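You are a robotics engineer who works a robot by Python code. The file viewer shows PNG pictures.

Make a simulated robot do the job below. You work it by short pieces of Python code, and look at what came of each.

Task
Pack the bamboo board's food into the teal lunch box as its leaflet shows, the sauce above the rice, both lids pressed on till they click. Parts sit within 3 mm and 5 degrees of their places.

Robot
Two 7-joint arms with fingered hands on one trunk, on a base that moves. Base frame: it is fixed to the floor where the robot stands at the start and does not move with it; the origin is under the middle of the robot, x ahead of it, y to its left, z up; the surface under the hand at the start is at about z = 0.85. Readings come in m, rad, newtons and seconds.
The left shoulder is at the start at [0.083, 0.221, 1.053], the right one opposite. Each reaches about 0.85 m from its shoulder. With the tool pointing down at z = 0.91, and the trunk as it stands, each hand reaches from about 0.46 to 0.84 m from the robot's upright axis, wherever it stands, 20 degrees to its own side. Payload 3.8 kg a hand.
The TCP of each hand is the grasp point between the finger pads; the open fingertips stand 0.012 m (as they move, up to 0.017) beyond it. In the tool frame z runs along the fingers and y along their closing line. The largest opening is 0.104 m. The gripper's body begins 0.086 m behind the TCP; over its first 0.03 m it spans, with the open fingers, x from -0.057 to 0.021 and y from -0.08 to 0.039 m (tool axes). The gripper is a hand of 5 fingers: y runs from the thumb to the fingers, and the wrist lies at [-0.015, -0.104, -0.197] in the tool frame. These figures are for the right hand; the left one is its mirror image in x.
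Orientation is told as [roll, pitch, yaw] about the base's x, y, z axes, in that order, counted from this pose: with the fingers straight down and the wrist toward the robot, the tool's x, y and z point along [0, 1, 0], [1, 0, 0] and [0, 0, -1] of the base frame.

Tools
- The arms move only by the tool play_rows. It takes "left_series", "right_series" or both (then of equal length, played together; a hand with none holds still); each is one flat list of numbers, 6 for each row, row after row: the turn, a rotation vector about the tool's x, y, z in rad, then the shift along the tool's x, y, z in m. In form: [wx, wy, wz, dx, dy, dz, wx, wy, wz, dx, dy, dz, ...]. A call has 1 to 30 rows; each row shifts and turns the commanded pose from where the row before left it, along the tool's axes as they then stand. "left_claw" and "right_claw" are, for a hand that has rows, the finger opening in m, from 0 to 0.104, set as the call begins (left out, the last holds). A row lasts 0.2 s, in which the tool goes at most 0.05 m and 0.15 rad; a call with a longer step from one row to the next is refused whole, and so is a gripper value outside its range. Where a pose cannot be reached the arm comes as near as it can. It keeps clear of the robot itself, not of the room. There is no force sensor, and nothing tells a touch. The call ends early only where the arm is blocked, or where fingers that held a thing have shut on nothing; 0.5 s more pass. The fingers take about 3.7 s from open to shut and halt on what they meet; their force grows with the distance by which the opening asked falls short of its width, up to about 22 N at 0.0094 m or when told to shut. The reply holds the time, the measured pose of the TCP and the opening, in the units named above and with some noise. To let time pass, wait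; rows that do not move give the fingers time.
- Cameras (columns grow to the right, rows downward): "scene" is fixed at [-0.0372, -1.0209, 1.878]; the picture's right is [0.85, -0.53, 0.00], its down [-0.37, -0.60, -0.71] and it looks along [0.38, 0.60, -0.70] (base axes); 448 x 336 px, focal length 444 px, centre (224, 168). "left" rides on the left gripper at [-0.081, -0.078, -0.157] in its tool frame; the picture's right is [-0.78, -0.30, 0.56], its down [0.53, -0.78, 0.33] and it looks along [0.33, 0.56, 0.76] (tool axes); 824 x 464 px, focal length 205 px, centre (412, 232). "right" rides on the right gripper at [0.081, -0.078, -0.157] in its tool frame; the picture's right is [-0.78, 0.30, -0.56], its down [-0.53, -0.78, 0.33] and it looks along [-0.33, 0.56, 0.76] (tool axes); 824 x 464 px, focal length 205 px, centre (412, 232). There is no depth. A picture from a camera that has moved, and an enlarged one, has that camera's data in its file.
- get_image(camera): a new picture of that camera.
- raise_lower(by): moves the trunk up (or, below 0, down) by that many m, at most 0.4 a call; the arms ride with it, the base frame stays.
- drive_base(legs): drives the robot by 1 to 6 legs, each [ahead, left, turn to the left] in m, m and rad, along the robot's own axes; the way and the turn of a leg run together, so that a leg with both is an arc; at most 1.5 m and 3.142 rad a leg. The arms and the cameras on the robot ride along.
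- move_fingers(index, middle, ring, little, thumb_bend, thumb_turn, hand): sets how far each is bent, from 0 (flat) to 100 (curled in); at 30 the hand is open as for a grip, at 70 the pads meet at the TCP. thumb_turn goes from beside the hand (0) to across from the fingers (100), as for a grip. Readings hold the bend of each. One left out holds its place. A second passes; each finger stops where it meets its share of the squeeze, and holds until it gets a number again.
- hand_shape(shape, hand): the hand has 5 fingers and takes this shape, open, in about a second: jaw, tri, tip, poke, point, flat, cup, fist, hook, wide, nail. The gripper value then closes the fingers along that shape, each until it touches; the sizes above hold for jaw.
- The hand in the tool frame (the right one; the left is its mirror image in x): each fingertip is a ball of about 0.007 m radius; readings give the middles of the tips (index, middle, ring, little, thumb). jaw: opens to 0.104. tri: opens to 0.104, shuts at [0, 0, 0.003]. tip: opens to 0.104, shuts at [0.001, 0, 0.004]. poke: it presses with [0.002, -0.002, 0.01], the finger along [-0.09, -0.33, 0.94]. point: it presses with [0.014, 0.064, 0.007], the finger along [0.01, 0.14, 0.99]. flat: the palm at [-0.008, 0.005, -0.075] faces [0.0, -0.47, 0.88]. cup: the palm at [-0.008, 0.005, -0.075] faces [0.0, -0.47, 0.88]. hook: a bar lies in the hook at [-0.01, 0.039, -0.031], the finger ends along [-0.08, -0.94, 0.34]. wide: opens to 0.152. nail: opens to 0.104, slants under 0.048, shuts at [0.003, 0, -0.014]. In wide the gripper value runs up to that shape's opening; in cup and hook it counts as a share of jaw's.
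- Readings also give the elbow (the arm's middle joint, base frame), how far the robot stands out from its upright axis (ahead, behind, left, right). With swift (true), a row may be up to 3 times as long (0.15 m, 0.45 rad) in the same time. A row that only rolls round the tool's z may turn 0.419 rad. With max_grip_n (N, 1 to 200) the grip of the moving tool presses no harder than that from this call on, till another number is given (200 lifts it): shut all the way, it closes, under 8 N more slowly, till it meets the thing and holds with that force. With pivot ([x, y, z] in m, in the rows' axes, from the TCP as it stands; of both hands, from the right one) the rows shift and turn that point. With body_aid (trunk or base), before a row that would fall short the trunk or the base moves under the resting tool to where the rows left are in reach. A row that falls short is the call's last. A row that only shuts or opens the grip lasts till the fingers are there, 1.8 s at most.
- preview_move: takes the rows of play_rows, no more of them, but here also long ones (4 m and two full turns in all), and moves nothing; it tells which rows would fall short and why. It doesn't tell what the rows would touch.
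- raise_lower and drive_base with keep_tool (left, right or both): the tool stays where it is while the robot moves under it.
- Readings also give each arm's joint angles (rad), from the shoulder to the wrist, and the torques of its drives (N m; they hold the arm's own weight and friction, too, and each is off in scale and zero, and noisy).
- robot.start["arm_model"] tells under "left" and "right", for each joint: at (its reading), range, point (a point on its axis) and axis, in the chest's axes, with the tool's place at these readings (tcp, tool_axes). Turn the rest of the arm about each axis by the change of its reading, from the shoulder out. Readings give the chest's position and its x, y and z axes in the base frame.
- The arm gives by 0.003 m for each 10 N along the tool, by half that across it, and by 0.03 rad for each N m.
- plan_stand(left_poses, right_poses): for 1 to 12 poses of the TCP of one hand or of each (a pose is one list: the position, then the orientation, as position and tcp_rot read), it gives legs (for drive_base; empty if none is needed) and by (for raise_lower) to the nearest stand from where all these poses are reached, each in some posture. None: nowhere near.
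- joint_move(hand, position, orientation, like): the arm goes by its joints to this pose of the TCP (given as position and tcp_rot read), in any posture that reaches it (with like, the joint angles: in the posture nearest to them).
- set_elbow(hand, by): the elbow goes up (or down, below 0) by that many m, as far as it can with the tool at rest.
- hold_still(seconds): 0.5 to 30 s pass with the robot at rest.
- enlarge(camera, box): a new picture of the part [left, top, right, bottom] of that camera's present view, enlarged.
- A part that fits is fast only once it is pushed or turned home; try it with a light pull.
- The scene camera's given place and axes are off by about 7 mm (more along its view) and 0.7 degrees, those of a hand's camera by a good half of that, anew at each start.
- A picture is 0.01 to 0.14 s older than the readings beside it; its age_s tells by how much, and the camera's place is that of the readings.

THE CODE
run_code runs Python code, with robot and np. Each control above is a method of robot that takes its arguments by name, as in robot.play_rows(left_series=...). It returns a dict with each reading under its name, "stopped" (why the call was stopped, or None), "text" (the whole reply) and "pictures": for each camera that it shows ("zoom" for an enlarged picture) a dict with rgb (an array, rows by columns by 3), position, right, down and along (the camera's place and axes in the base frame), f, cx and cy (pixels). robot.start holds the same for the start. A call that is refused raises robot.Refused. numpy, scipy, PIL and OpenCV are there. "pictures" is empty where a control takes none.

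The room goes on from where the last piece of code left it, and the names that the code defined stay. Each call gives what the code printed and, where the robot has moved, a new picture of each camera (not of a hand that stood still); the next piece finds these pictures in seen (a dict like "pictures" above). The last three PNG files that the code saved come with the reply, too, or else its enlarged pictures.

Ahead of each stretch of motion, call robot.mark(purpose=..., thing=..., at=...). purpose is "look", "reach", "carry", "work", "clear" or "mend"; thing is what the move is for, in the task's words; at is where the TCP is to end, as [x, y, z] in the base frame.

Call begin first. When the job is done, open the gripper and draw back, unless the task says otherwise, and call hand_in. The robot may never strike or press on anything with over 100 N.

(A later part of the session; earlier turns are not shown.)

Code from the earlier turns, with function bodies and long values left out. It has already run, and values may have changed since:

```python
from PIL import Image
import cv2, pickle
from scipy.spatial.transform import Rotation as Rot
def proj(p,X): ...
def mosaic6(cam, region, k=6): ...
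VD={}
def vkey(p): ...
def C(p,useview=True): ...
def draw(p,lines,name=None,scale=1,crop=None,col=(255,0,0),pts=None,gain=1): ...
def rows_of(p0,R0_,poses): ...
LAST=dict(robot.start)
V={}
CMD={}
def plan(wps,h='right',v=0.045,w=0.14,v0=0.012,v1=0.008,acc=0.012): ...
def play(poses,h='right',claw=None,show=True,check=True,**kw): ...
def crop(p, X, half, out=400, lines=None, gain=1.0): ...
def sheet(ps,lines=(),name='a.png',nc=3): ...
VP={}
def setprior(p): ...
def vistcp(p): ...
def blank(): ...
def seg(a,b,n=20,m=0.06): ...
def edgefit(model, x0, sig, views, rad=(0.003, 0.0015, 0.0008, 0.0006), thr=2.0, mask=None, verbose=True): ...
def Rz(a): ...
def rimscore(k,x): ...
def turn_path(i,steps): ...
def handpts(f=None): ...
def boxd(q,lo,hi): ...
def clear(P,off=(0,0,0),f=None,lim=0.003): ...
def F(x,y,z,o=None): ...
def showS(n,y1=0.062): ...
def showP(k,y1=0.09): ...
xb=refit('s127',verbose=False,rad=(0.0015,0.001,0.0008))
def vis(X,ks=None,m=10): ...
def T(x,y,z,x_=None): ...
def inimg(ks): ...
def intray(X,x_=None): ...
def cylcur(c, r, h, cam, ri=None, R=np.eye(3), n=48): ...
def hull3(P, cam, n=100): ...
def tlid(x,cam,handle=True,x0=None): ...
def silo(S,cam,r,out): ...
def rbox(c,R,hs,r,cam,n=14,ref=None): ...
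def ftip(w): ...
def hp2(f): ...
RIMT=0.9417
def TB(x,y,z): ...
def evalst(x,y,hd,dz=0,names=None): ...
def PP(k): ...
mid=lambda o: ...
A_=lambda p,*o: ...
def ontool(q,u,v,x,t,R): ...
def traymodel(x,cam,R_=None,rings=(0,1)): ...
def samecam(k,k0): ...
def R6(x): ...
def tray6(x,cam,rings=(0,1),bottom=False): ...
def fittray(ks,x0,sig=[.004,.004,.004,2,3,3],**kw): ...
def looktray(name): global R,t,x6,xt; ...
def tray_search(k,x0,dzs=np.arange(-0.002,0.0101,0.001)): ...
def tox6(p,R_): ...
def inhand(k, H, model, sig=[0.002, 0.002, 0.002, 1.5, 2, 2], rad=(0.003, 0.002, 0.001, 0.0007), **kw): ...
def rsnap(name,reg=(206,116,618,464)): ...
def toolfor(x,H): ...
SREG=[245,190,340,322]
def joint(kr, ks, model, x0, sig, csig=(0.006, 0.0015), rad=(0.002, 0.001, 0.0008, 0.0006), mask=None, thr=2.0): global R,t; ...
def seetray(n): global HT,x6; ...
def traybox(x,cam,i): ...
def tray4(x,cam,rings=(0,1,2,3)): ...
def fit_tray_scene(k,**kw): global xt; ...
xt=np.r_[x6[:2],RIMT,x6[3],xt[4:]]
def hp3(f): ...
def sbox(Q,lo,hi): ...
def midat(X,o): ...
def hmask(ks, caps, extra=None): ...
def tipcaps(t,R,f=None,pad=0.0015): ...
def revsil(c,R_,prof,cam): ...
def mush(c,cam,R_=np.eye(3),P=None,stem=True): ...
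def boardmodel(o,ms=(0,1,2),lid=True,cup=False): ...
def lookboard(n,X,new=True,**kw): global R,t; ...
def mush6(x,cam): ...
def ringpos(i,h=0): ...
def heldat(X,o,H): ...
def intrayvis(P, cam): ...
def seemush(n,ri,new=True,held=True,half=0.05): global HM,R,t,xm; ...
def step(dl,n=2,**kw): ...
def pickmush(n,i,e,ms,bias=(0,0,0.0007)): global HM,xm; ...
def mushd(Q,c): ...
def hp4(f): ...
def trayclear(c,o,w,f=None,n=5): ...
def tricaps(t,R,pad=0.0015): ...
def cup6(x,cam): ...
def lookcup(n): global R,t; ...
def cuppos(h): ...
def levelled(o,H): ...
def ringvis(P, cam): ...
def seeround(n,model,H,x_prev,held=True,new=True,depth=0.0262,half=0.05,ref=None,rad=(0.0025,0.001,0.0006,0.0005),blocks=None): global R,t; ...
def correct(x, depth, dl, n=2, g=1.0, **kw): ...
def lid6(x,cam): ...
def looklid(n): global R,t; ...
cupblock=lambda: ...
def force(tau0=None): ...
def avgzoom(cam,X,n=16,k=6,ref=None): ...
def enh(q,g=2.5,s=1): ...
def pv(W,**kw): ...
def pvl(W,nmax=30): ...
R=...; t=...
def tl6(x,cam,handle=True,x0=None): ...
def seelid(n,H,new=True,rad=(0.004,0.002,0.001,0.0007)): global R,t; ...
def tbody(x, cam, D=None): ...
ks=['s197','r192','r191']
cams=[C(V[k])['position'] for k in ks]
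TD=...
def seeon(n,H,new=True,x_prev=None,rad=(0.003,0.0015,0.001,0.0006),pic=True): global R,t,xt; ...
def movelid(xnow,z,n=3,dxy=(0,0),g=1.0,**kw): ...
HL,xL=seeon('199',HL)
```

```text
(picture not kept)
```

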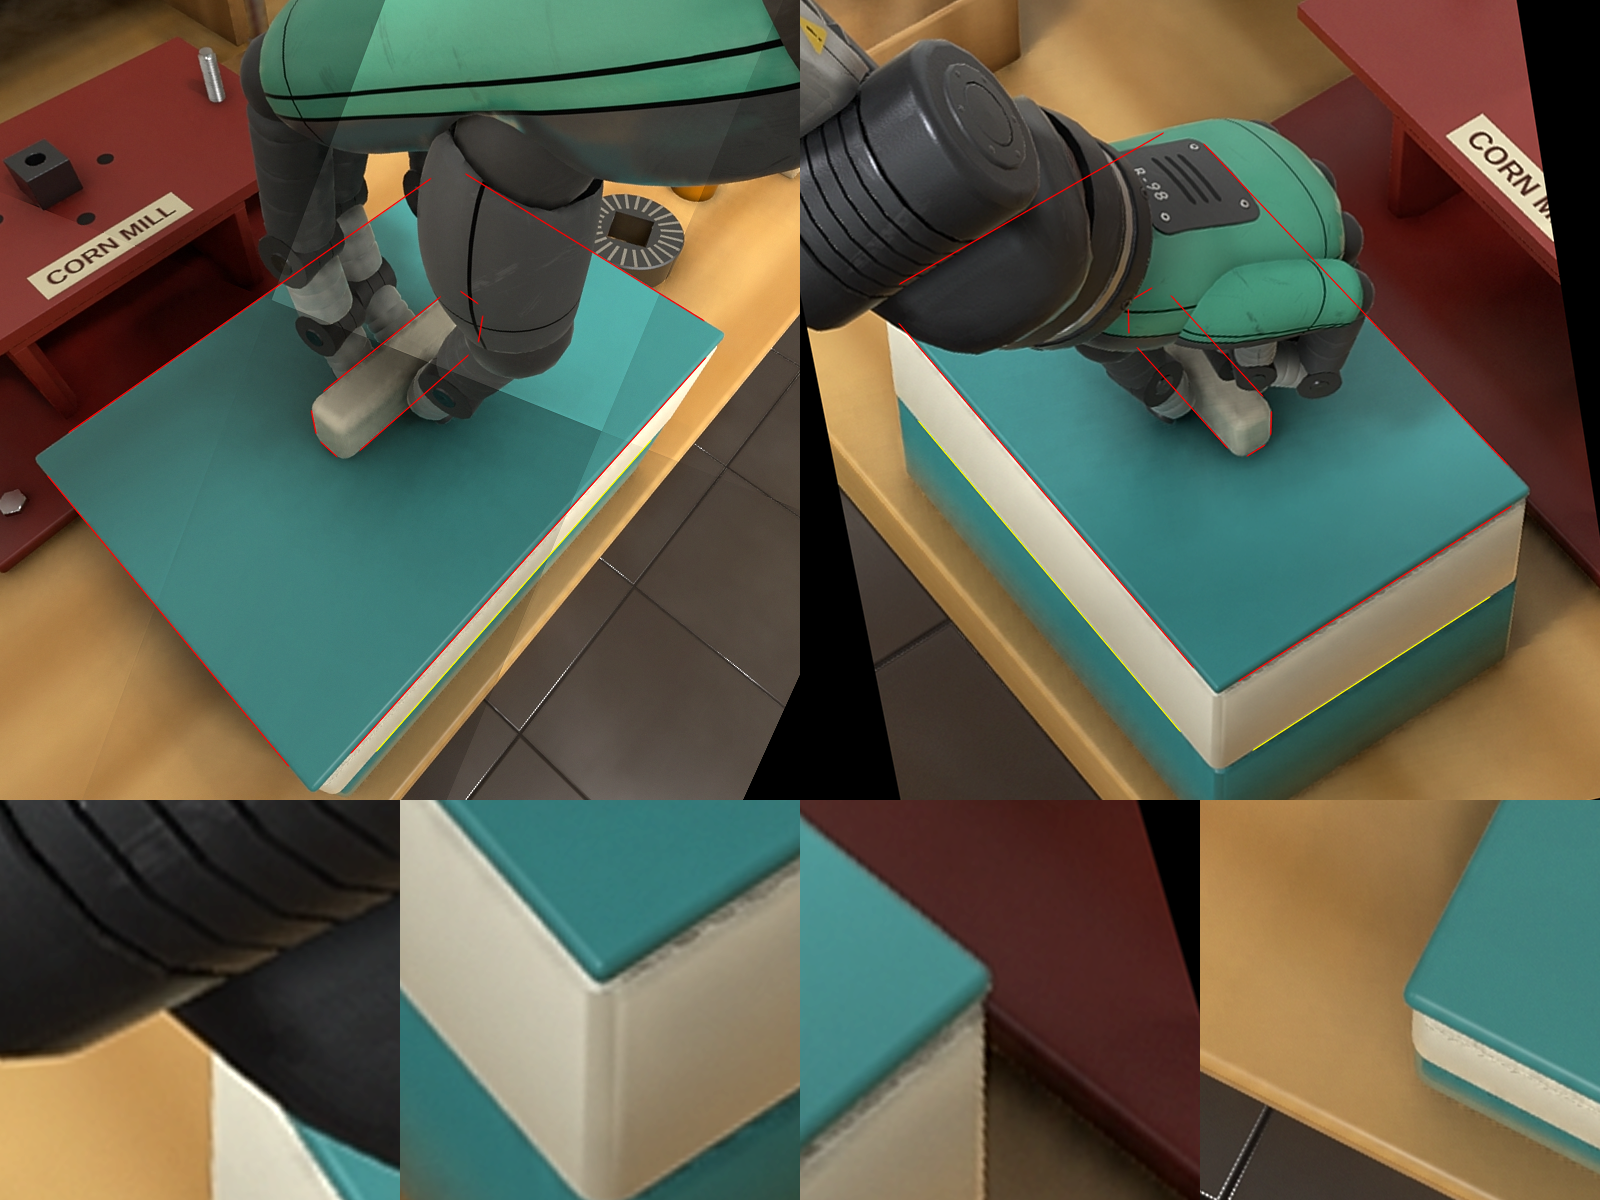

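```python
robot.mark(purpose="work",thing="teal lunch box lid",at=T(0,0,0.015).round(4).tolist())
P_IN=CMD['right'][0].copy()
step([0,0,-0.008],3,claw=0.0,max_grip_n=22); force(); print(LAST['right_bend'],LAST['right_fingertips'])
HL,xL=seeon('200',HL,x_prev=np.r_[T(0,0,0.004),xt[3],0,0],rad=(0.002,0.0015,0.001,0.0006))
```

```text
t 487.0 stopped: None | pos [0.4397, -0.5639, 0.9588] rpy [  0.9  -2.9 -11.1] w 0.007
   q [0.152, 2.126, -1.672, 1.363, 1.047, 0.71, 1.251] tau [-0.22, 8.69, -0.98, -1.69, -0.3, 0.04, -0.1] elbow [0.2526, -0.3264, 1.3702] base [0.0766, 0.1276, 0.347] chest [0.0642, 0.1226, 1.2429]
   rows 3 meas-cmd mm [0.3 0.5 6.4] deg [ 0.01 -0.19 -0.47]
force on hand N [ 0.8 -0.7  8.5]
[67.0, 67.0, 100.0, 100.0, 67.0, 100.0] [[0.0104, 0.0103, 0.0033], [-0.0087, 0.0112, 0.0027], [-0.0257, -0.0034, -0.0655], [-0.0369, -0.0059, -0.0693], [0.0006, -0.0122, 0.0024]]
tray moved [-0.    0.08] 0.02
fit n [138, 58] of [208, 120] median mm 0.02
seen tcp [ 0.4401 -0.5642  0.9604] [-11.11  -2.74   0.9 ] | minus cmd [0.7 0.2 8. ] [ 0.02 -0.   -0.49]
lid top in tray mm [-0.23  0.07  4.97] yaw off 0.14 tilt [0.14 0.08] | in hand [ 1.6 -1.1 13.7] turned [ 0.32  0.05 -0.08]
corner gaps mm [np.float64(1.8), np.float64(2.3), np.float64(1.7), np.float64(2.1)]
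at 487 s; pictures: scene, z.png, a.png
```

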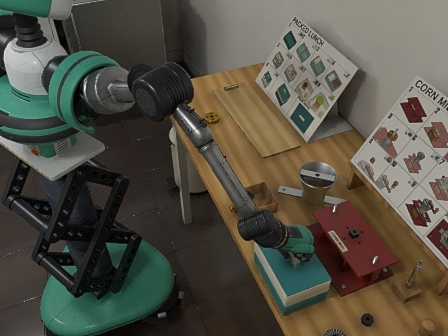

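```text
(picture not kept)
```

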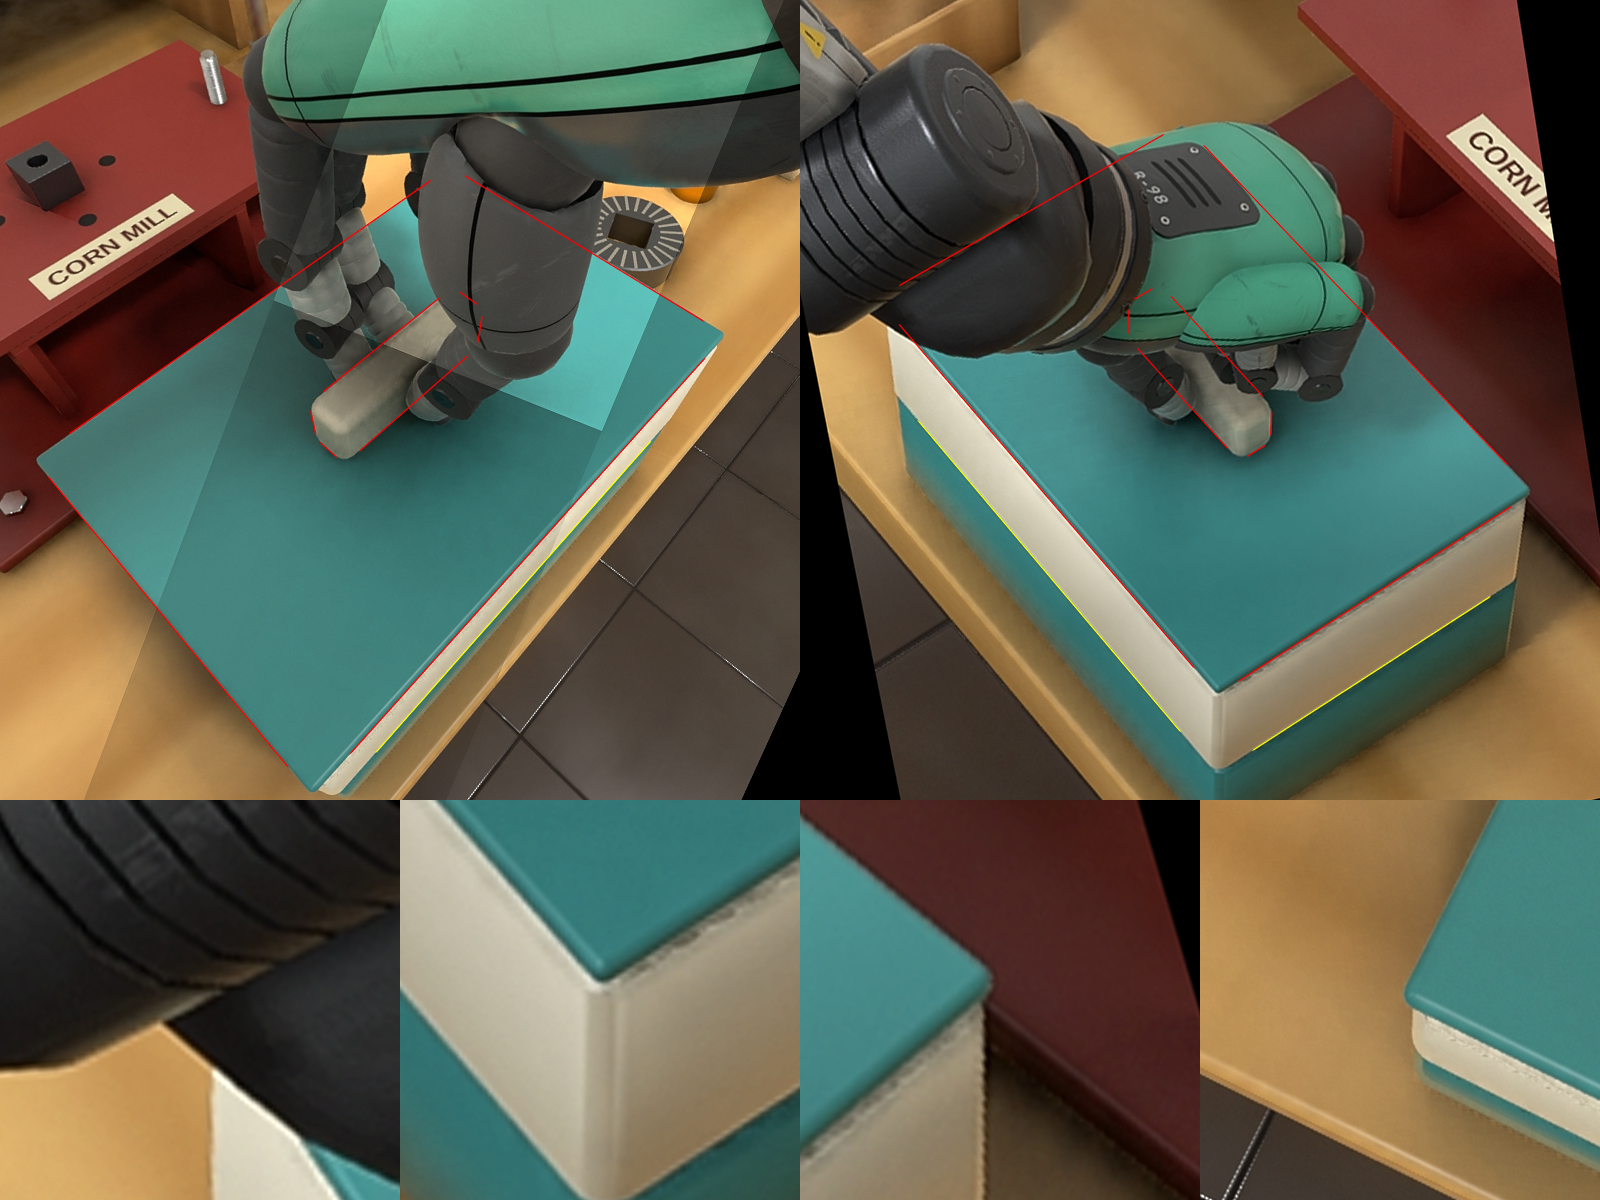

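```python
step([0,0.0004,-0.009],4); force(); print(LAST['right_bend'],LAST['right_fingertips'])
HL,xL=seeon('201',HL,x_prev=np.r_[T(0,0,0.004),xt[3],0,0],rad=(0.002,0.0015,0.001,0.0006))
```

```text
t 487.9 stopped: None | pos [0.4398, -0.5642, 0.9582] rpy [  0.7  -2.8 -11.2] w 0.0071
   q [0.152, 2.117, -1.67, 1.354, 1.047, 0.705, 1.251] tau [-0.21, 2.59, -0.66, -0.14, -0.66, -0.43, -0.29] elbow [0.2528, -0.3289, 1.366] base [0.0766, 0.1276, 0.347] chest [0.0617, 0.1254, 1.2418]
   rows 4 meas-cmd mm [ 0.4 -0.2 14.8] deg [-0.1  -0.08 -0.64]
force on hand N [-2.8  1.  19.3]
[67.0, 67.0, 100.0, 100.0, 67.0, 100.0] [[0.0104, 0.0113, 0.0043], [-0.0082, 0.0113, 0.0041], [-0.0257, -0.0034, -0.0655], [-0.0369, -0.0059, -0.0693], [-0.0006, -0.0116, 0.0028]]
tray moved [0.3  0.04] 0.02
fit n [138, 58] of [208, 120] median mm 0.02
seen tcp [ 0.44   -0.5641  0.9591] [-11.14  -2.74   0.76] | minus cmd [ 0.6 -0.1 15.7] [-0.01 -0.01 -0.63]
lid top in tray mm [-0.39 -0.22  3.89] yaw off 0.17 tilt [0.17 0.15] | in hand [ 1.4 -0.8 13.5] turned [ 0.08  0.18 -0.07]
corner gaps mm [np.float64(0.8), np.float64(1.3), np.float64(0.5), np.float64(1.0)]
at 488 s; pictures: scene, z.png, a.png
```

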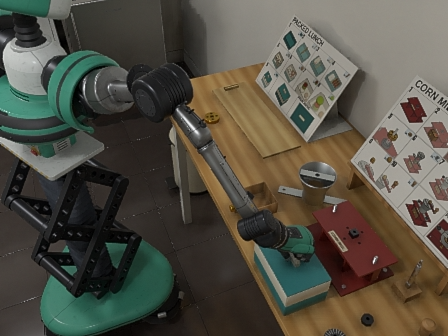

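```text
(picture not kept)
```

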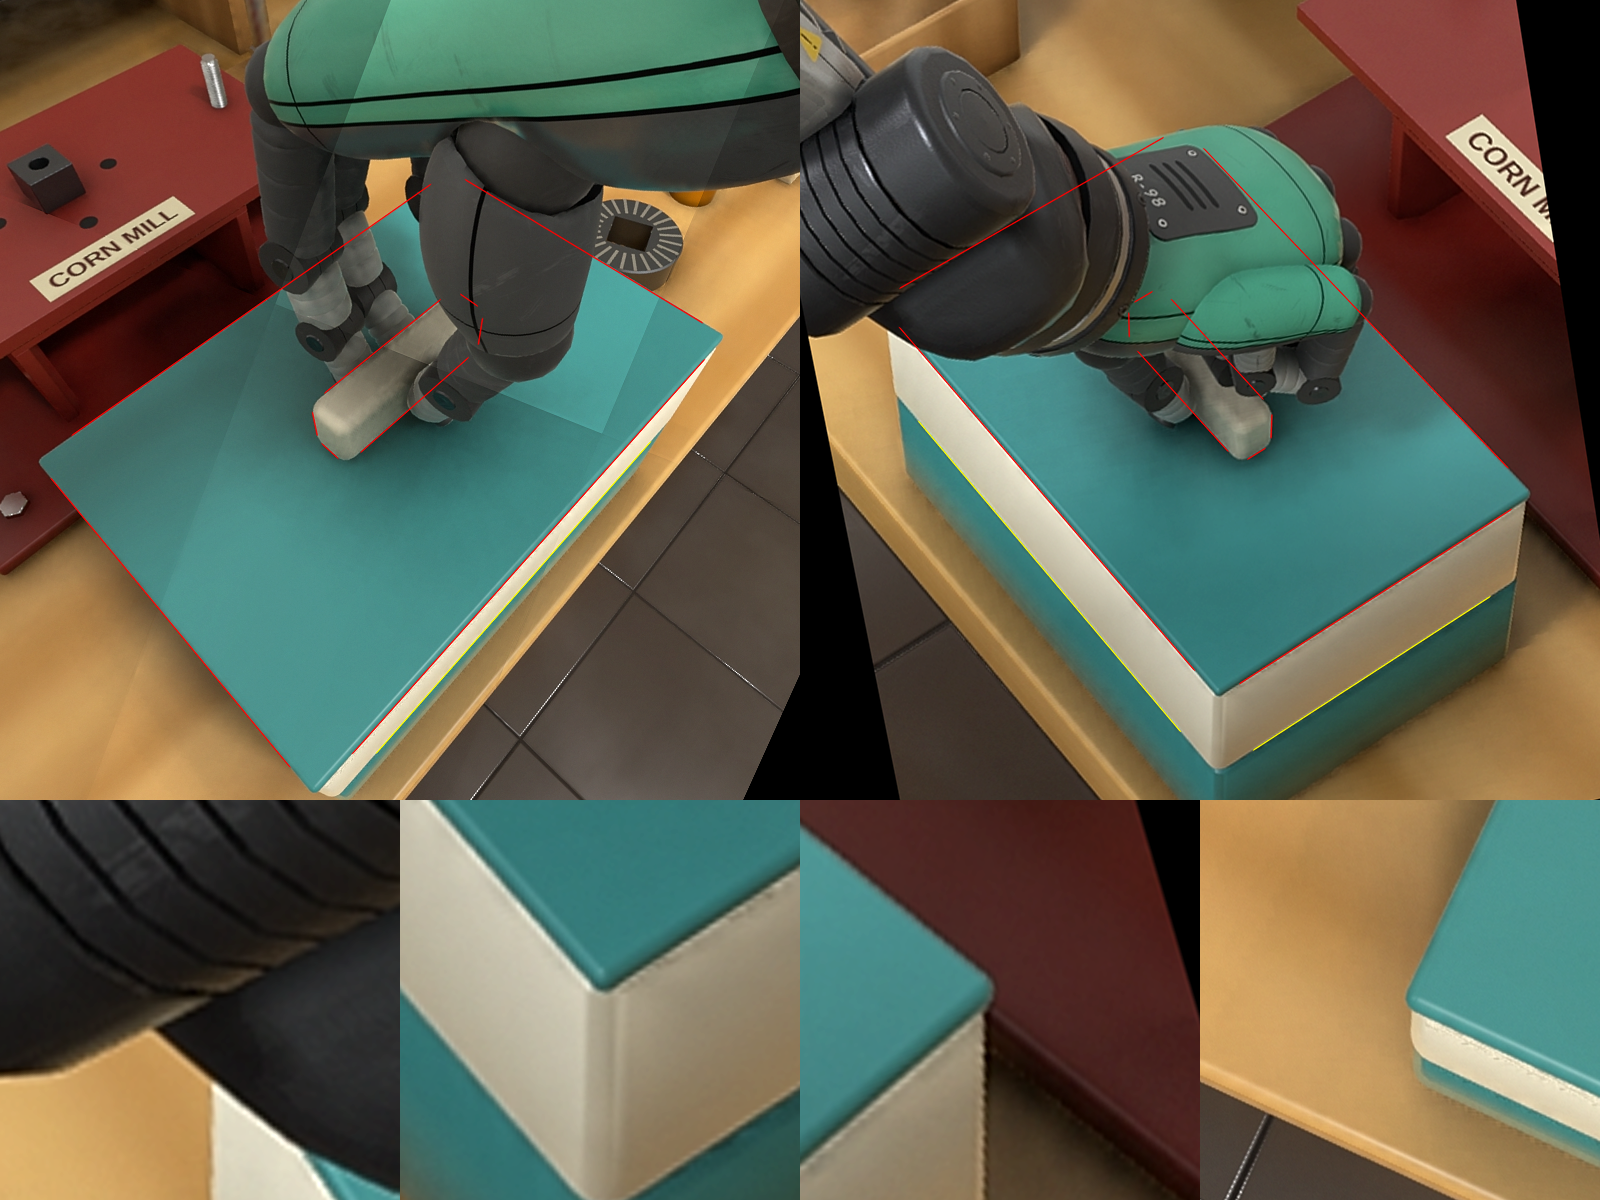

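```python
step([-0.0002,0.0003,-0.005],3); force(); print(LAST['right_bend'],LAST['right_fingertips'])
HL,xL=seeon('202',HL,x_prev=np.r_[T(0,0,0.0038),xt[3],0,0],rad=(0.002,0.0015,0.001,0.0006))
```

```text
t 488.8 stopped: None | pos [0.4396, -0.5639, 0.9581] rpy [  0.7  -2.9 -11.2] w 0.0071
   q [0.154, 2.112, -1.67, 1.351, 1.049, 0.703, 1.25] tau [-1.63, -0.43, -0.7, 1.57, -1.23, -0.68, -0.31] elbow [0.2518, -0.3276, 1.3648] base [0.0766, 0.1276, 0.347] chest [0.0605, 0.1266, 1.2412]
   rows 3 meas-cmd mm [ 0.4 -0.2 19.7] deg [-0.1  -0.19 -0.7 ]
force on hand N [-2.9  0.7 25.2]
[66.0, 67.0, 100.0, 100.0, 67.0, 100.0] [[0.0104, 0.0113, 0.0043], [-0.0093, 0.0117, 0.0045], [-0.0257, -0.0034, -0.0655], [-0.0369, -0.0059, -0.0693], [-0.0006, -0.0105, 0.0026]]
tray moved [ 0.06 -0.  ] 0.01
fit n [138, 58] of [208, 120] median mm 0.02
seen tcp [ 0.44   -0.5639  0.9587] [-11.17  -2.66   0.47] | minus cmd [ 0.8 -0.2 20.3] [-0.04  0.08 -0.92]
lid top in tray mm [-0.22 -0.09  3.43] yaw off 0.15 tilt [0.05 0.13] | in hand [ 1.3 -0.6 13.6] turned [-0.11  0.17 -0.02]
corner gaps mm [np.float64(0.5), np.float64(0.6), np.float64(0.2), np.float64(0.4)]
at 489 s; pictures: scene, z.png, a.png
```

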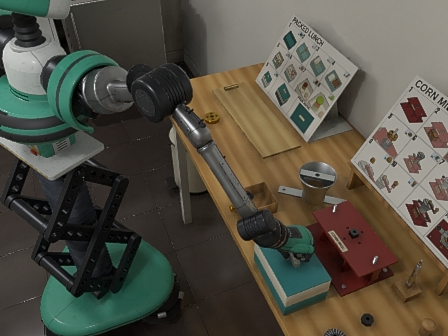

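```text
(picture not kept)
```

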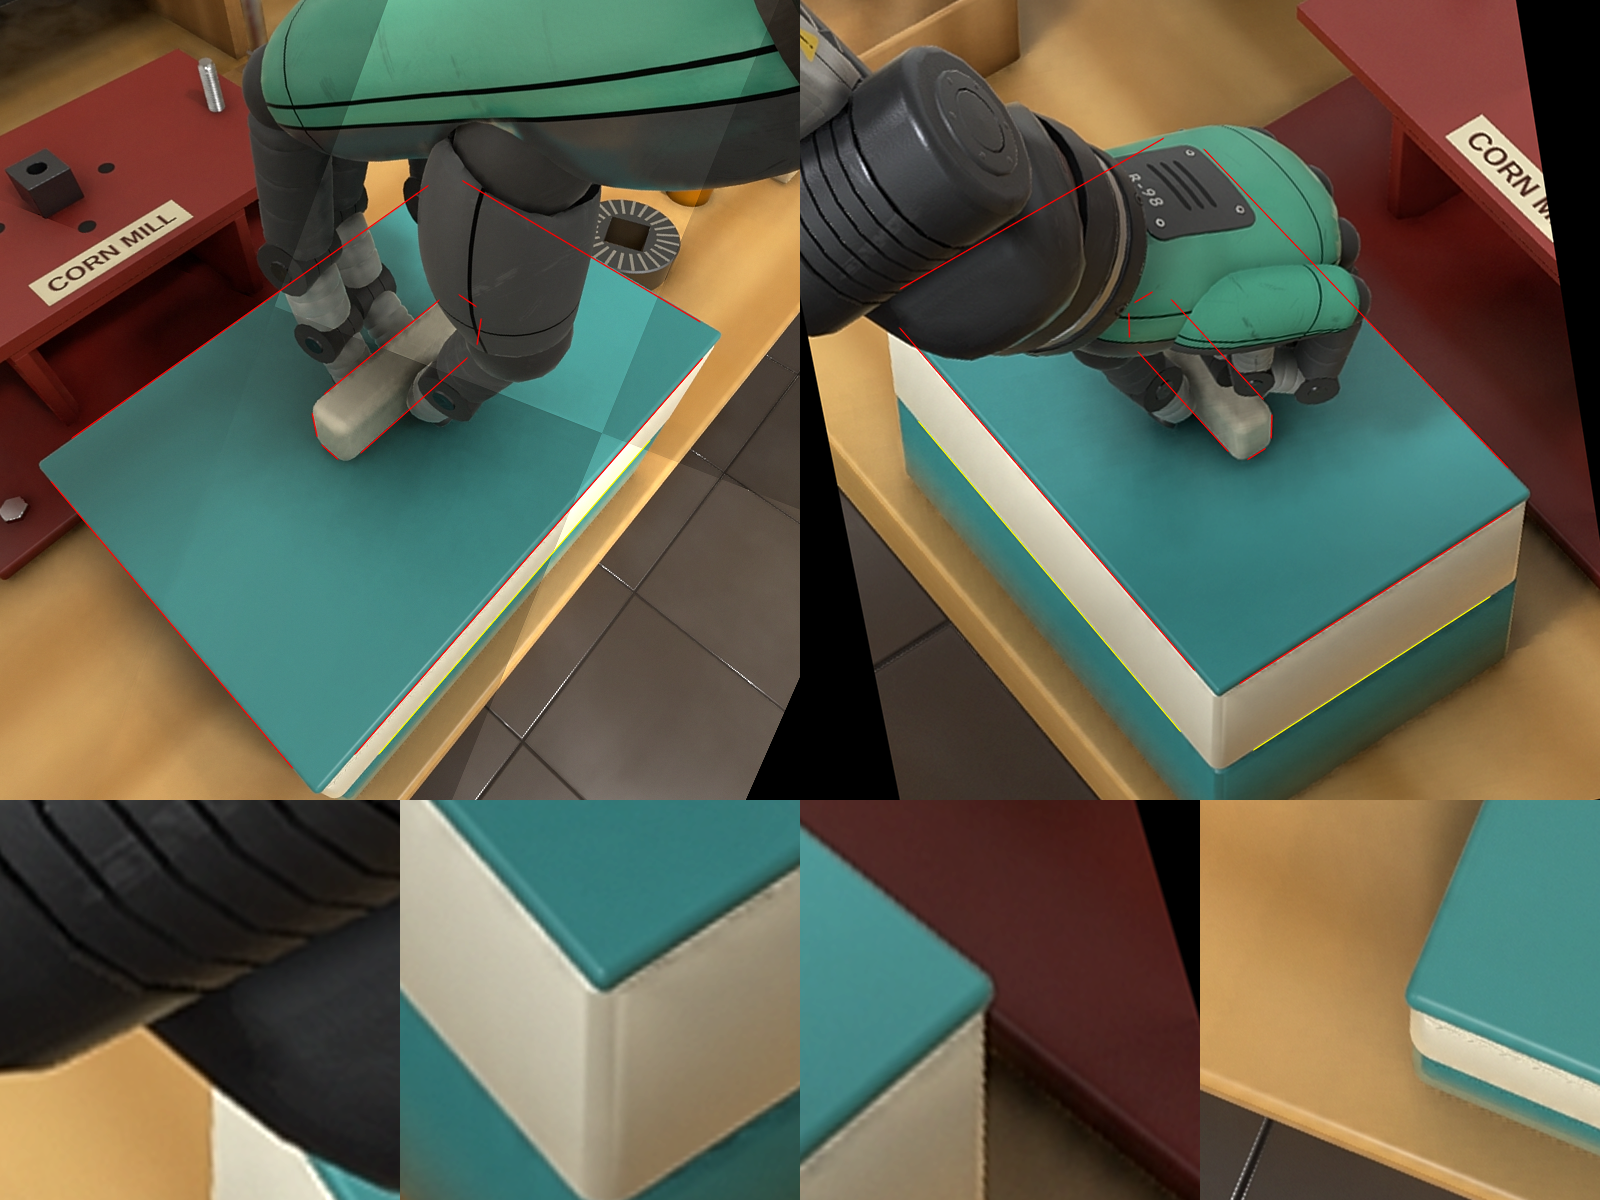

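```python
def gapof(k):
    cs=C(V[k])['position']; y=edgefit(lambda x,i:tbody(x,cs),xt[[0,1,3]],[.003,.003,2],[V[k]],rad=(0.003,0.001,0.0006),verbose=False)
    x0=np.r_[y[:2],RIMT+0.004,y[2],0,0]; caps=tricaps(t,R)+[(t+R@[-0.015,-0.03,-0.10],t+R@[-0.015,-0.104,-0.197],0.056),(t+R@[-0.04,0.03,-0.06],t+R@[-0.04,0.02,-0.035],0.03)]
    o=[]
    for j in range(4):
        P=tl6(x0,cs,False,x0)[j]; m=hmask([k],caps,None)
        if m(0,P,proj(C(V[k]),P)).sum()<6: continue
        z=edgefit(lambda z,i:[tl6(np.r_[x0[:2],z,x0[3:]],cs,False,x0)[j]],[x0[2]],[0.003],[V[k]],rad=(0.002,0.001,0.0006),mask=m,verbose=False)[0]; o.append((tuple((intray(P.mean(0))[:2]*1000).round().astype(int).tolist()),round(float((z-RIMT-0.003)*1000),2)))
    print(k,'tray',(y[:2]*1000).round(2),y[2].round(2),'edge gaps',o)
for k in ('s198','s199','s200','s201','s202')[1:]: gapof(k)
```

```text
s199 tray [ 440.21 -562.55] -9.84 edge gaps [((0, -90), 2.01), ((-60, 0), 1.51), ((60, 0), 1.67)]
s200 tray [ 440.21 -562.46] -9.82 edge gaps [((0, -90), 1.92), ((-60, 0), 1.57), ((60, 0), 1.48)]
s201 tray [ 440.51 -562.43] -9.8 edge gaps [((0, -90), 0.17), ((-60, 0), 0.17), ((60, 0), 0.04)]
s202 tray [ 440.56 -562.43] -9.8 edge gaps [((0, -90), 0.17), ((-60, 0), 0.18), ((60, 0), 0.1)]
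at 489 s; pictures: none, as the robot has not moved
```

```python
pp=np.r_[P_IN[:2]+[0.0002,0.0],0.9608]
robot.mark(purpose="work",thing="teal lunch box lid",at=pp.round(4).tolist())
pa,Ra=CMD['right']; play([(pa+(pp-pa)*s,Ra) for s in (0.3,0.6,0.8,0.92,1.0)]); force(); print(LAST['right_bend'],LAST['right_fingertips'])
xt_keep=xt.copy()
HL,xL=seeon('203',HL,rad=(0.003,0.0015,0.001,0.0006)); gapof('s203'); xt=xt_keep.copy()
Image.fromarray(np.hstack([crop(V[k],T(-0.03,-0.07,-0.03),0.07,800,gain=1.4)['rgb'] for k in ('s202','s203')])).save('b.png')
```

```text
t 490.1 stopped: None | pos [0.4405, -0.5641, 0.9609] rpy [  1.3  -2.8 -11.1] w 0.0073
   q [0.157, 2.135, -1.676, 1.374, 1.045, 0.712, 1.253] tau [0.38, 14.5, 0.35, -4.89, 0.74, 0.55, 0.05] elbow [0.2479, -0.3257, 1.3699] base [0.0767, 0.1276, 0.347] chest [0.0644, 0.1214, 1.2419]
   rows 5 meas-cmd mm [0.9 0.3 0.1] deg [ 0.01 -0.02 -0.07]
force on hand N [-0.5 -0.1 -1.9]
[67.0, 67.0, 100.0, 100.0, 67.0, 100.0] [[0.0104, 0.0113, 0.0043], [-0.0106, 0.0116, 0.004], [-0.0257, -0.0034, -0.0655], [-0.0369, -0.0059, -0.0693], [-0.0003, -0.0121, 0.0026]]
tray moved [1.01 0.12] -0.03
fit n [138, 59] of [208, 120] median mm 0.02
seen tcp [ 0.4407 -0.5636  0.9607] [-11.13  -2.7    1.39] | minus cmd [ 1.1  0.9 -0.1] [-0.    0.03  0.  ]
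lid top in tray mm [-0.75 -0.45  4.53] yaw off 0.18 tilt [ 0.54 -0.4 ] | in hand [ 0.6 -0.8 14.4] turned [-0.47 -0.43  0.05]
corner gaps mm [np.float64(0.3), np.float64(2.0), np.float64(1.1), np.float64(2.8)]
s203 tray [ 441.57 -562.31] -9.82 edge gaps [((0, -90), -0.21), ((-60, 0), -0.92), ((60, 0), 0.14)]
at 490 s; pictures: scene, left, z.png, a.png, b.png
```

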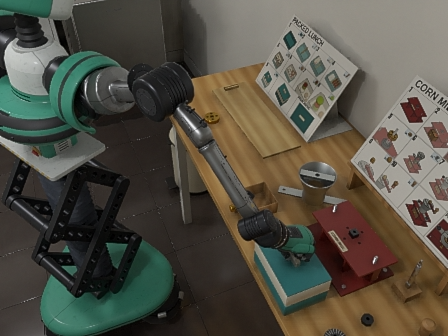

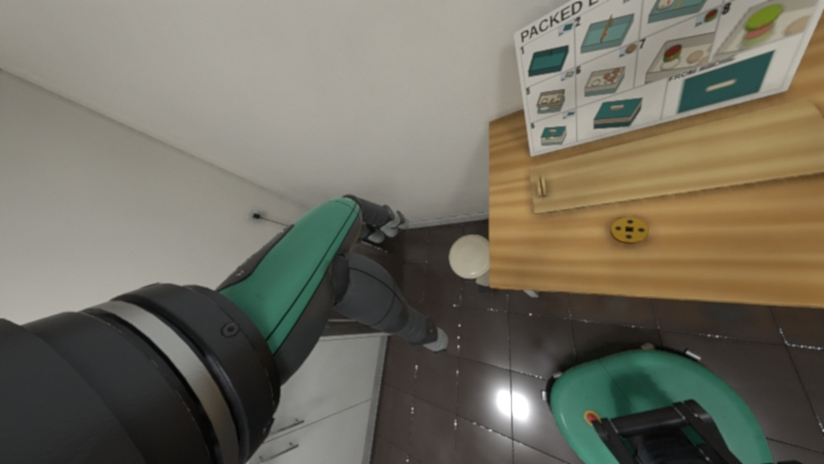

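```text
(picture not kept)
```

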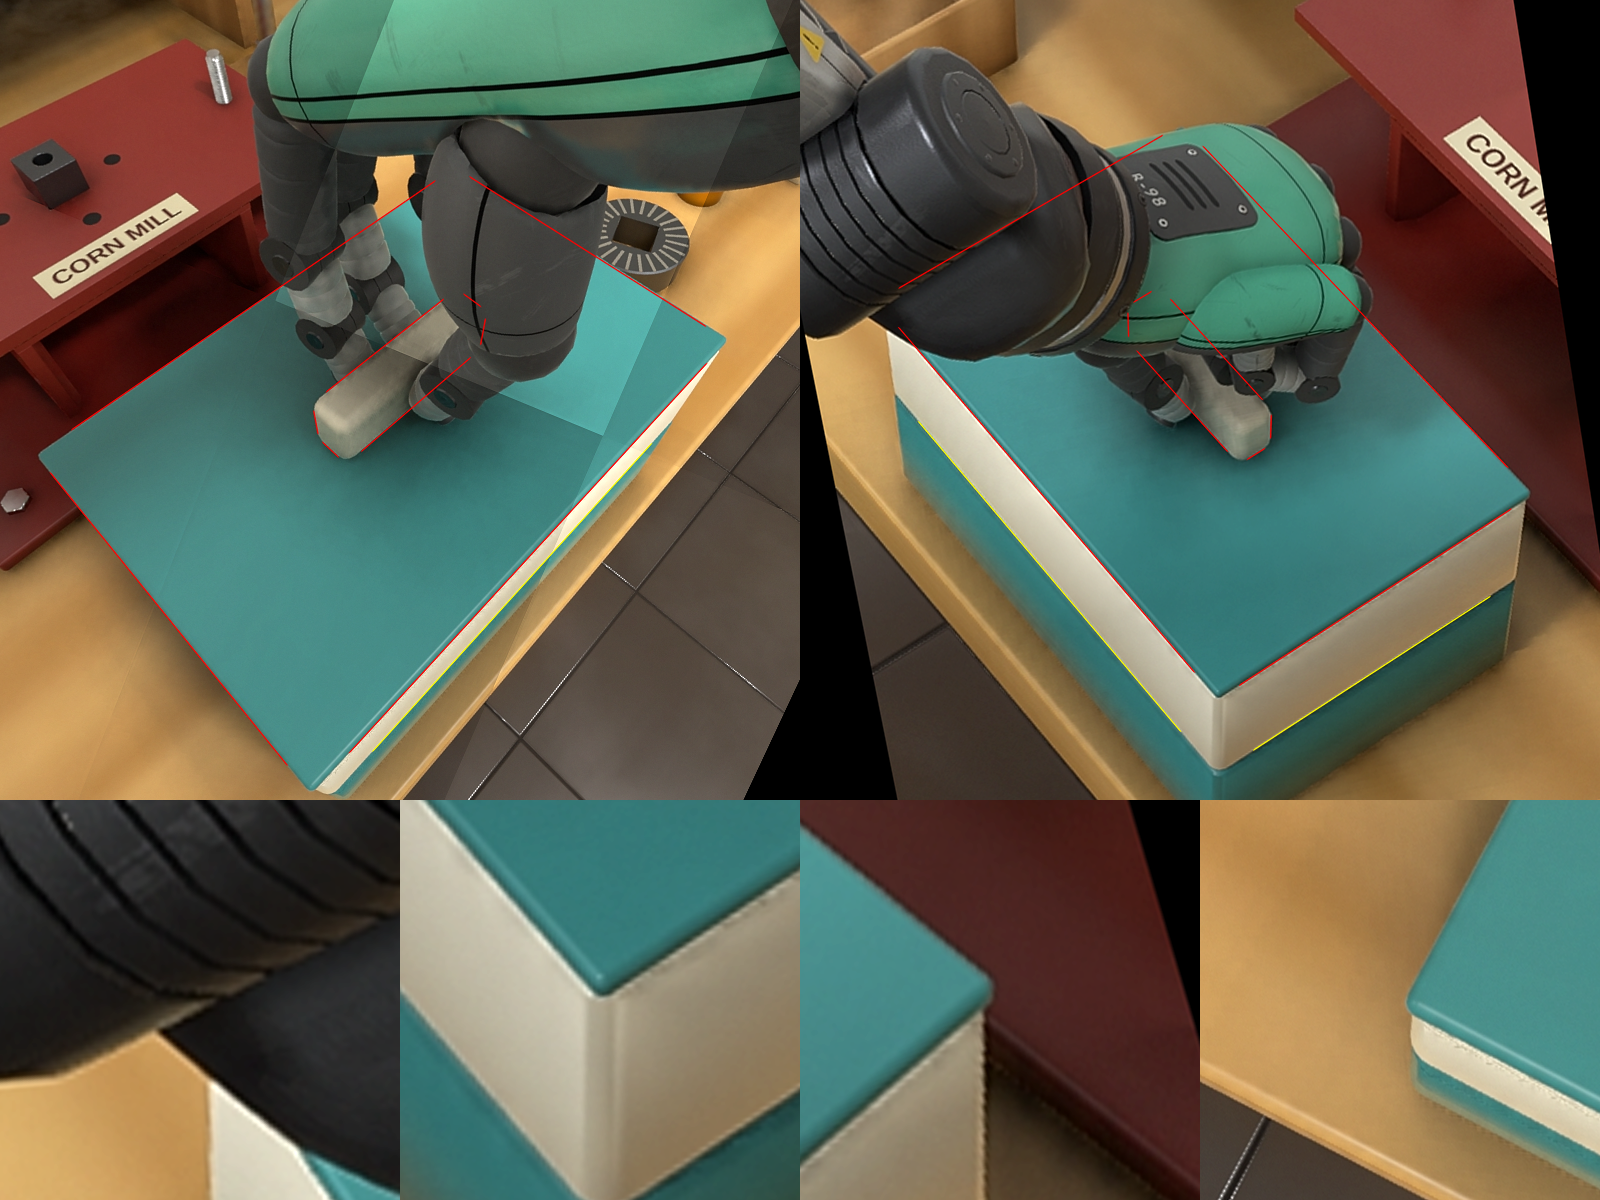

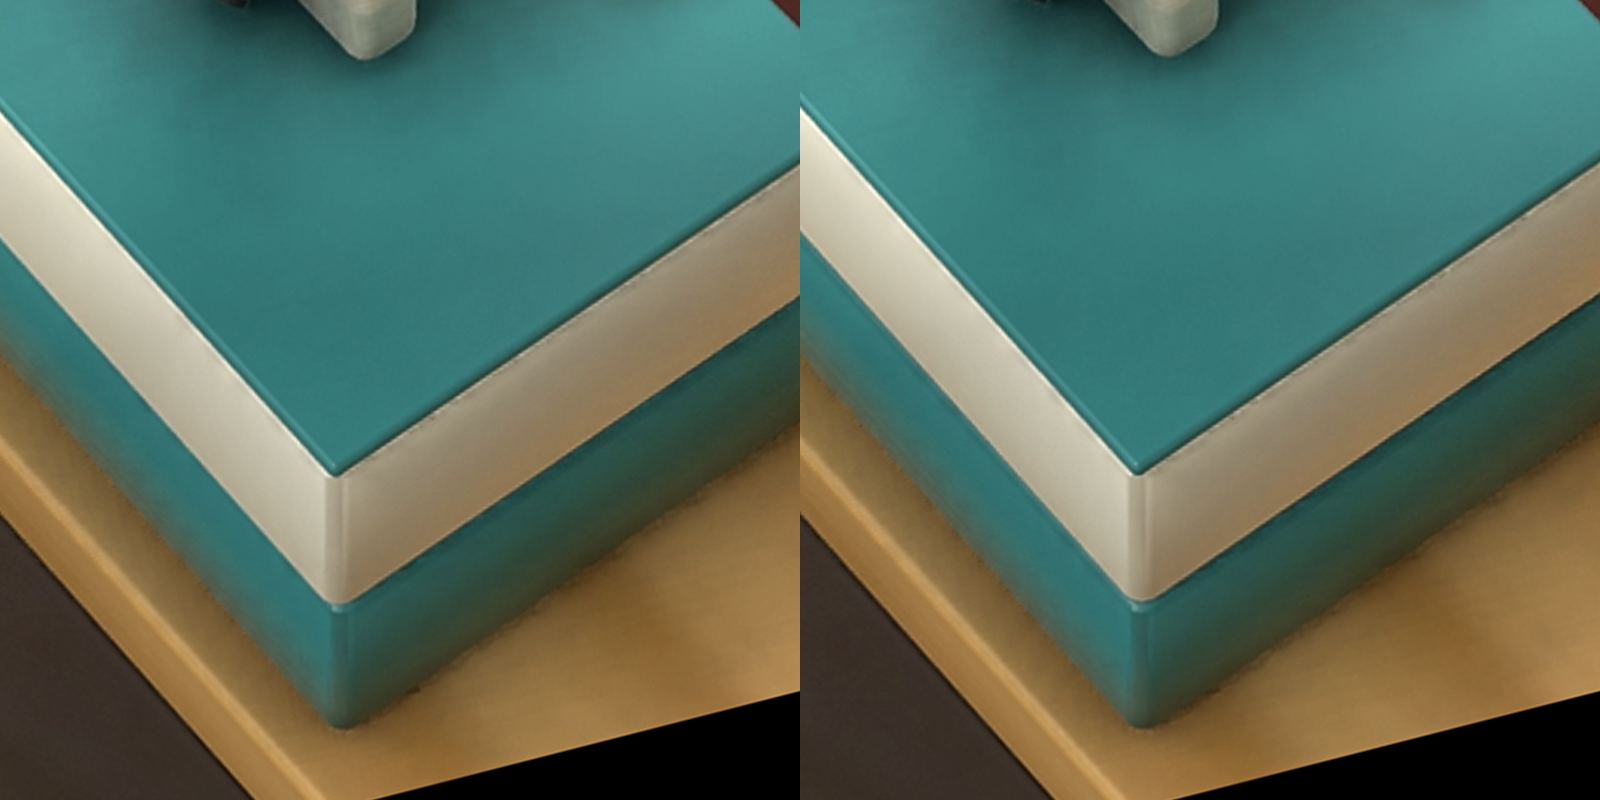

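```python
pa,Ra=CMD['right']; pd=np.r_[P_IN[:2]+[-0.0003,-0.0002],0.9545]; pe=np.r_[pd[:2],0.9576]
robot.mark(purpose="work",thing="teal lunch box lid",at=pe.round(4).tolist())
play([(np.r_[pd[:2],0.9585],Ra),(pd,Ra),(pd,Ra),(pe,Ra)]); force(); print(LAST['right_bend'],LAST['right_fingertips'])
HL,xL=seeon('204',HL,x_prev=np.r_[T(0,0,0.0033),xt[3],0,0],rad=(0.002,0.0015,0.001,0.0006)); gapof('s204')
print(robot.preview_move(right_series=rows_of(*CMD['right'],plan([(pe+[0,0,0.035],None),(np.array([0.45,-0.42,1.08]),(-8,0,0))])))['text'])
```

```text
t 491.4 stopped: None | pos [0.4408, -0.5647, 0.9579] rpy [  1.3  -3.  -11.1] w 0.0073
   q [0.159, 2.128, -1.677, 1.363, 1.045, 0.714, 1.253] tau [-0.34, 13.35, -0.23, -4.16, 0.51, 0.04, -0.04] elbow [0.2523, -0.3234, 1.3673] base [0.0766, 0.1276, 0.349] chest [0.065, 0.1223, 1.2422]
   rows 4 meas-cmd mm [ 1.7 -0.1  0.3] deg [ 0.01 -0.25 -0.13]
force on hand N [-0.4  1.3  1.9]
[67.0, 67.0, 100.0, 100.0, 67.0, 100.0] [[0.0104, 0.0113, 0.0043], [-0.0106, 0.0116, 0.004], [-0.0257, -0.0034, -0.0655], [-0.0369, -0.0059, -0.0693], [-0.0003, -0.0121, 0.0026]]
tray moved [ 0.57 -1.05] 0.04
fit n [138, 58] of [208, 120] median mm 0.02
seen tcp [ 0.441  -0.5644  0.9592] [-11.12  -2.55   1.  ] | minus cmd [1.9 0.2 1.6] [ 0.01  0.18 -0.38]
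lid top in tray mm [-0.12 -0.04  3.16] yaw off 0.14 tilt [-0.05  0.15] | in hand [ 0.7 -0.8 14.3] turned [ 0.38 -0.21 -0.03]
corner gaps mm [np.float64(0.4), np.float64(0.2), np.float64(0.1), np.float64(-0.1)]
s204 tray [ 441.14 -563.48] -9.76 edge gaps [((0, -90), 0.14), ((-60, 0), 0.22), ((60, 0), 0.08)]
every row is in reach
right fingertips at the last pose, as now bent (base frame): [[0.463, -0.412, 1.076], [0.46, -0.431, 1.076], [0.443, -0.444, 1.145], [0.44, -0.456, 1.15], [0.439, -0.418, 1.077]]
at 491 s; pictures: scene, z.png, a.png
```

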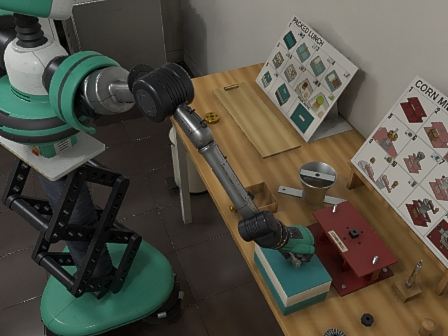

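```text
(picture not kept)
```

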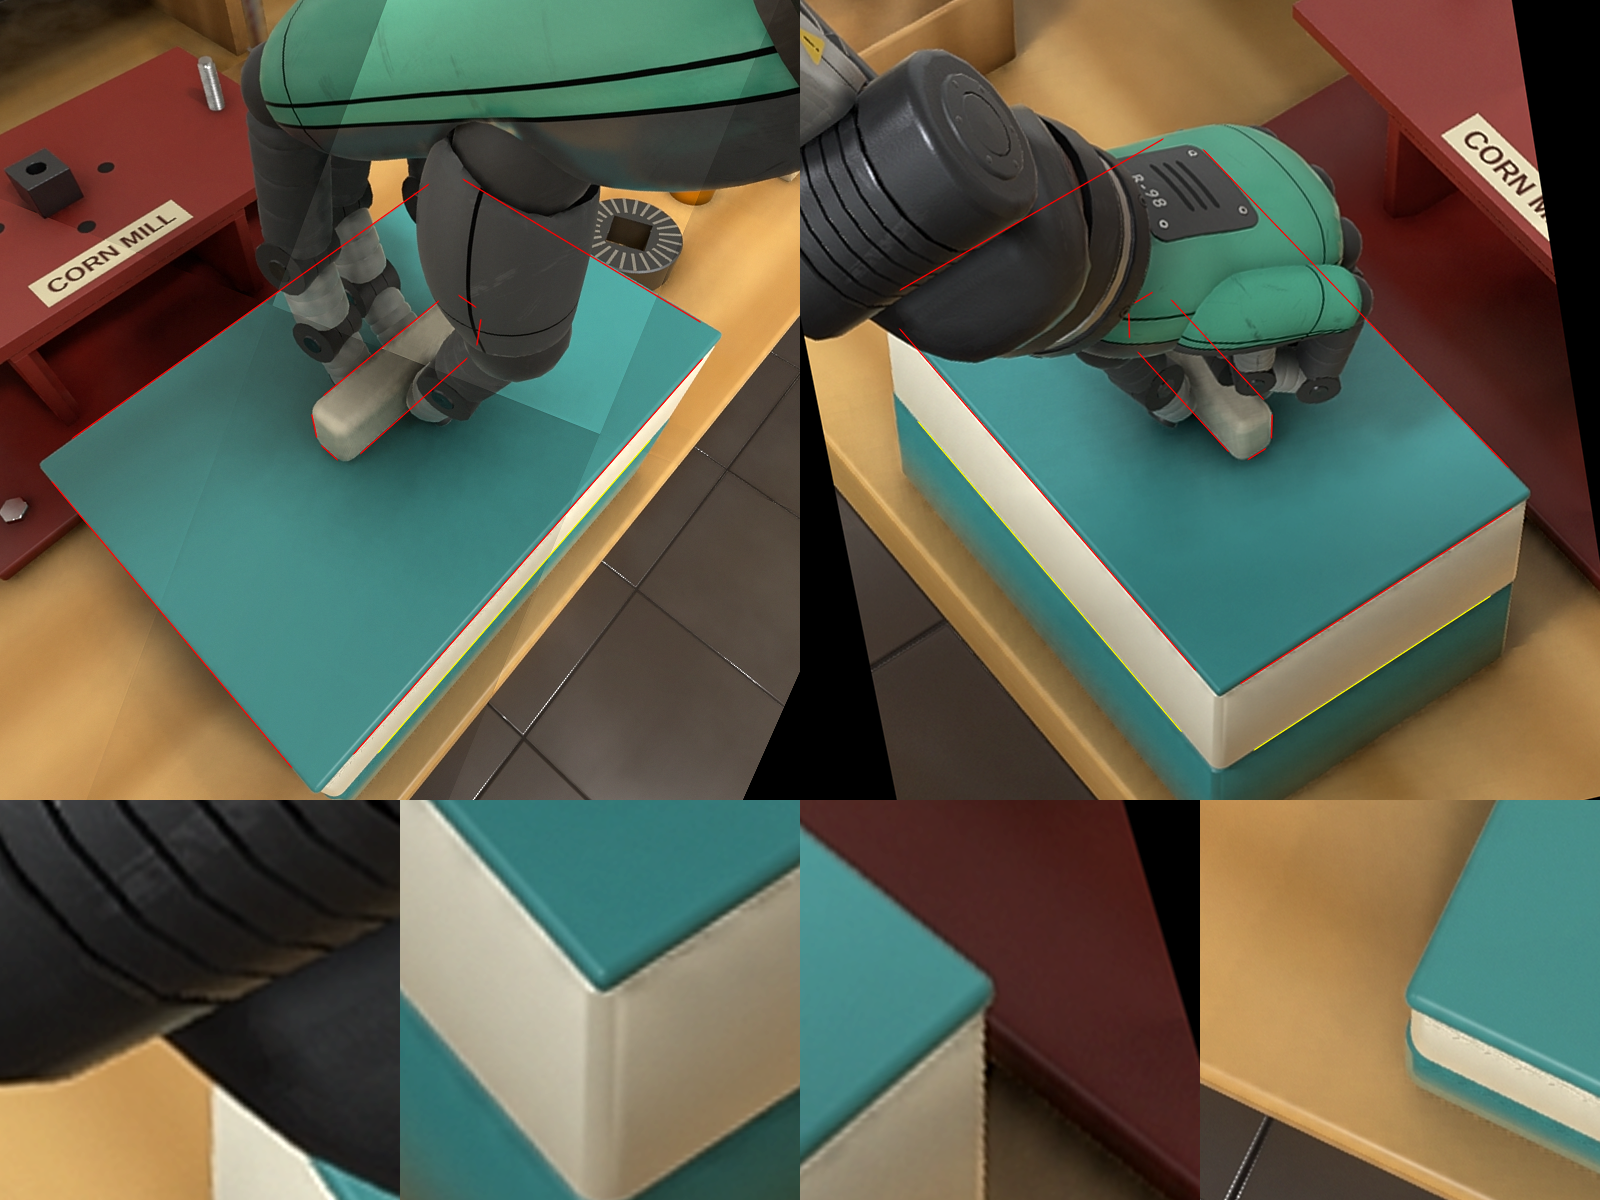

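```python
ksr=[k for k in V if V[k].get('cam')=='scene' and V[k]['rgb'].shape[:2]==V['s204']['rgb'].shape[:2]]; print(ksr)
sel=[k for k in ksr][::max(1,len(ksr)//15)][:15]+['s204']
ims=[]
for k in sel:
    a=crop(V[k],T(0,0,-0.05),0.13,400,gain=1.4)['rgb'].copy(); cv2.putText(a,k,(5,25),0,0.8,(255,255,0),2); ims.append(a)
sheet(ims,nc=4)
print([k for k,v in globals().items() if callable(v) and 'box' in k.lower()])
```

```text
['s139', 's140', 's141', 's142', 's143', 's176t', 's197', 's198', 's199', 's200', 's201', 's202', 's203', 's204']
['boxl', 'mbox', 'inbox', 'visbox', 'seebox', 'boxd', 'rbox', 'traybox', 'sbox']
at 491 s; pictures: a.png
```

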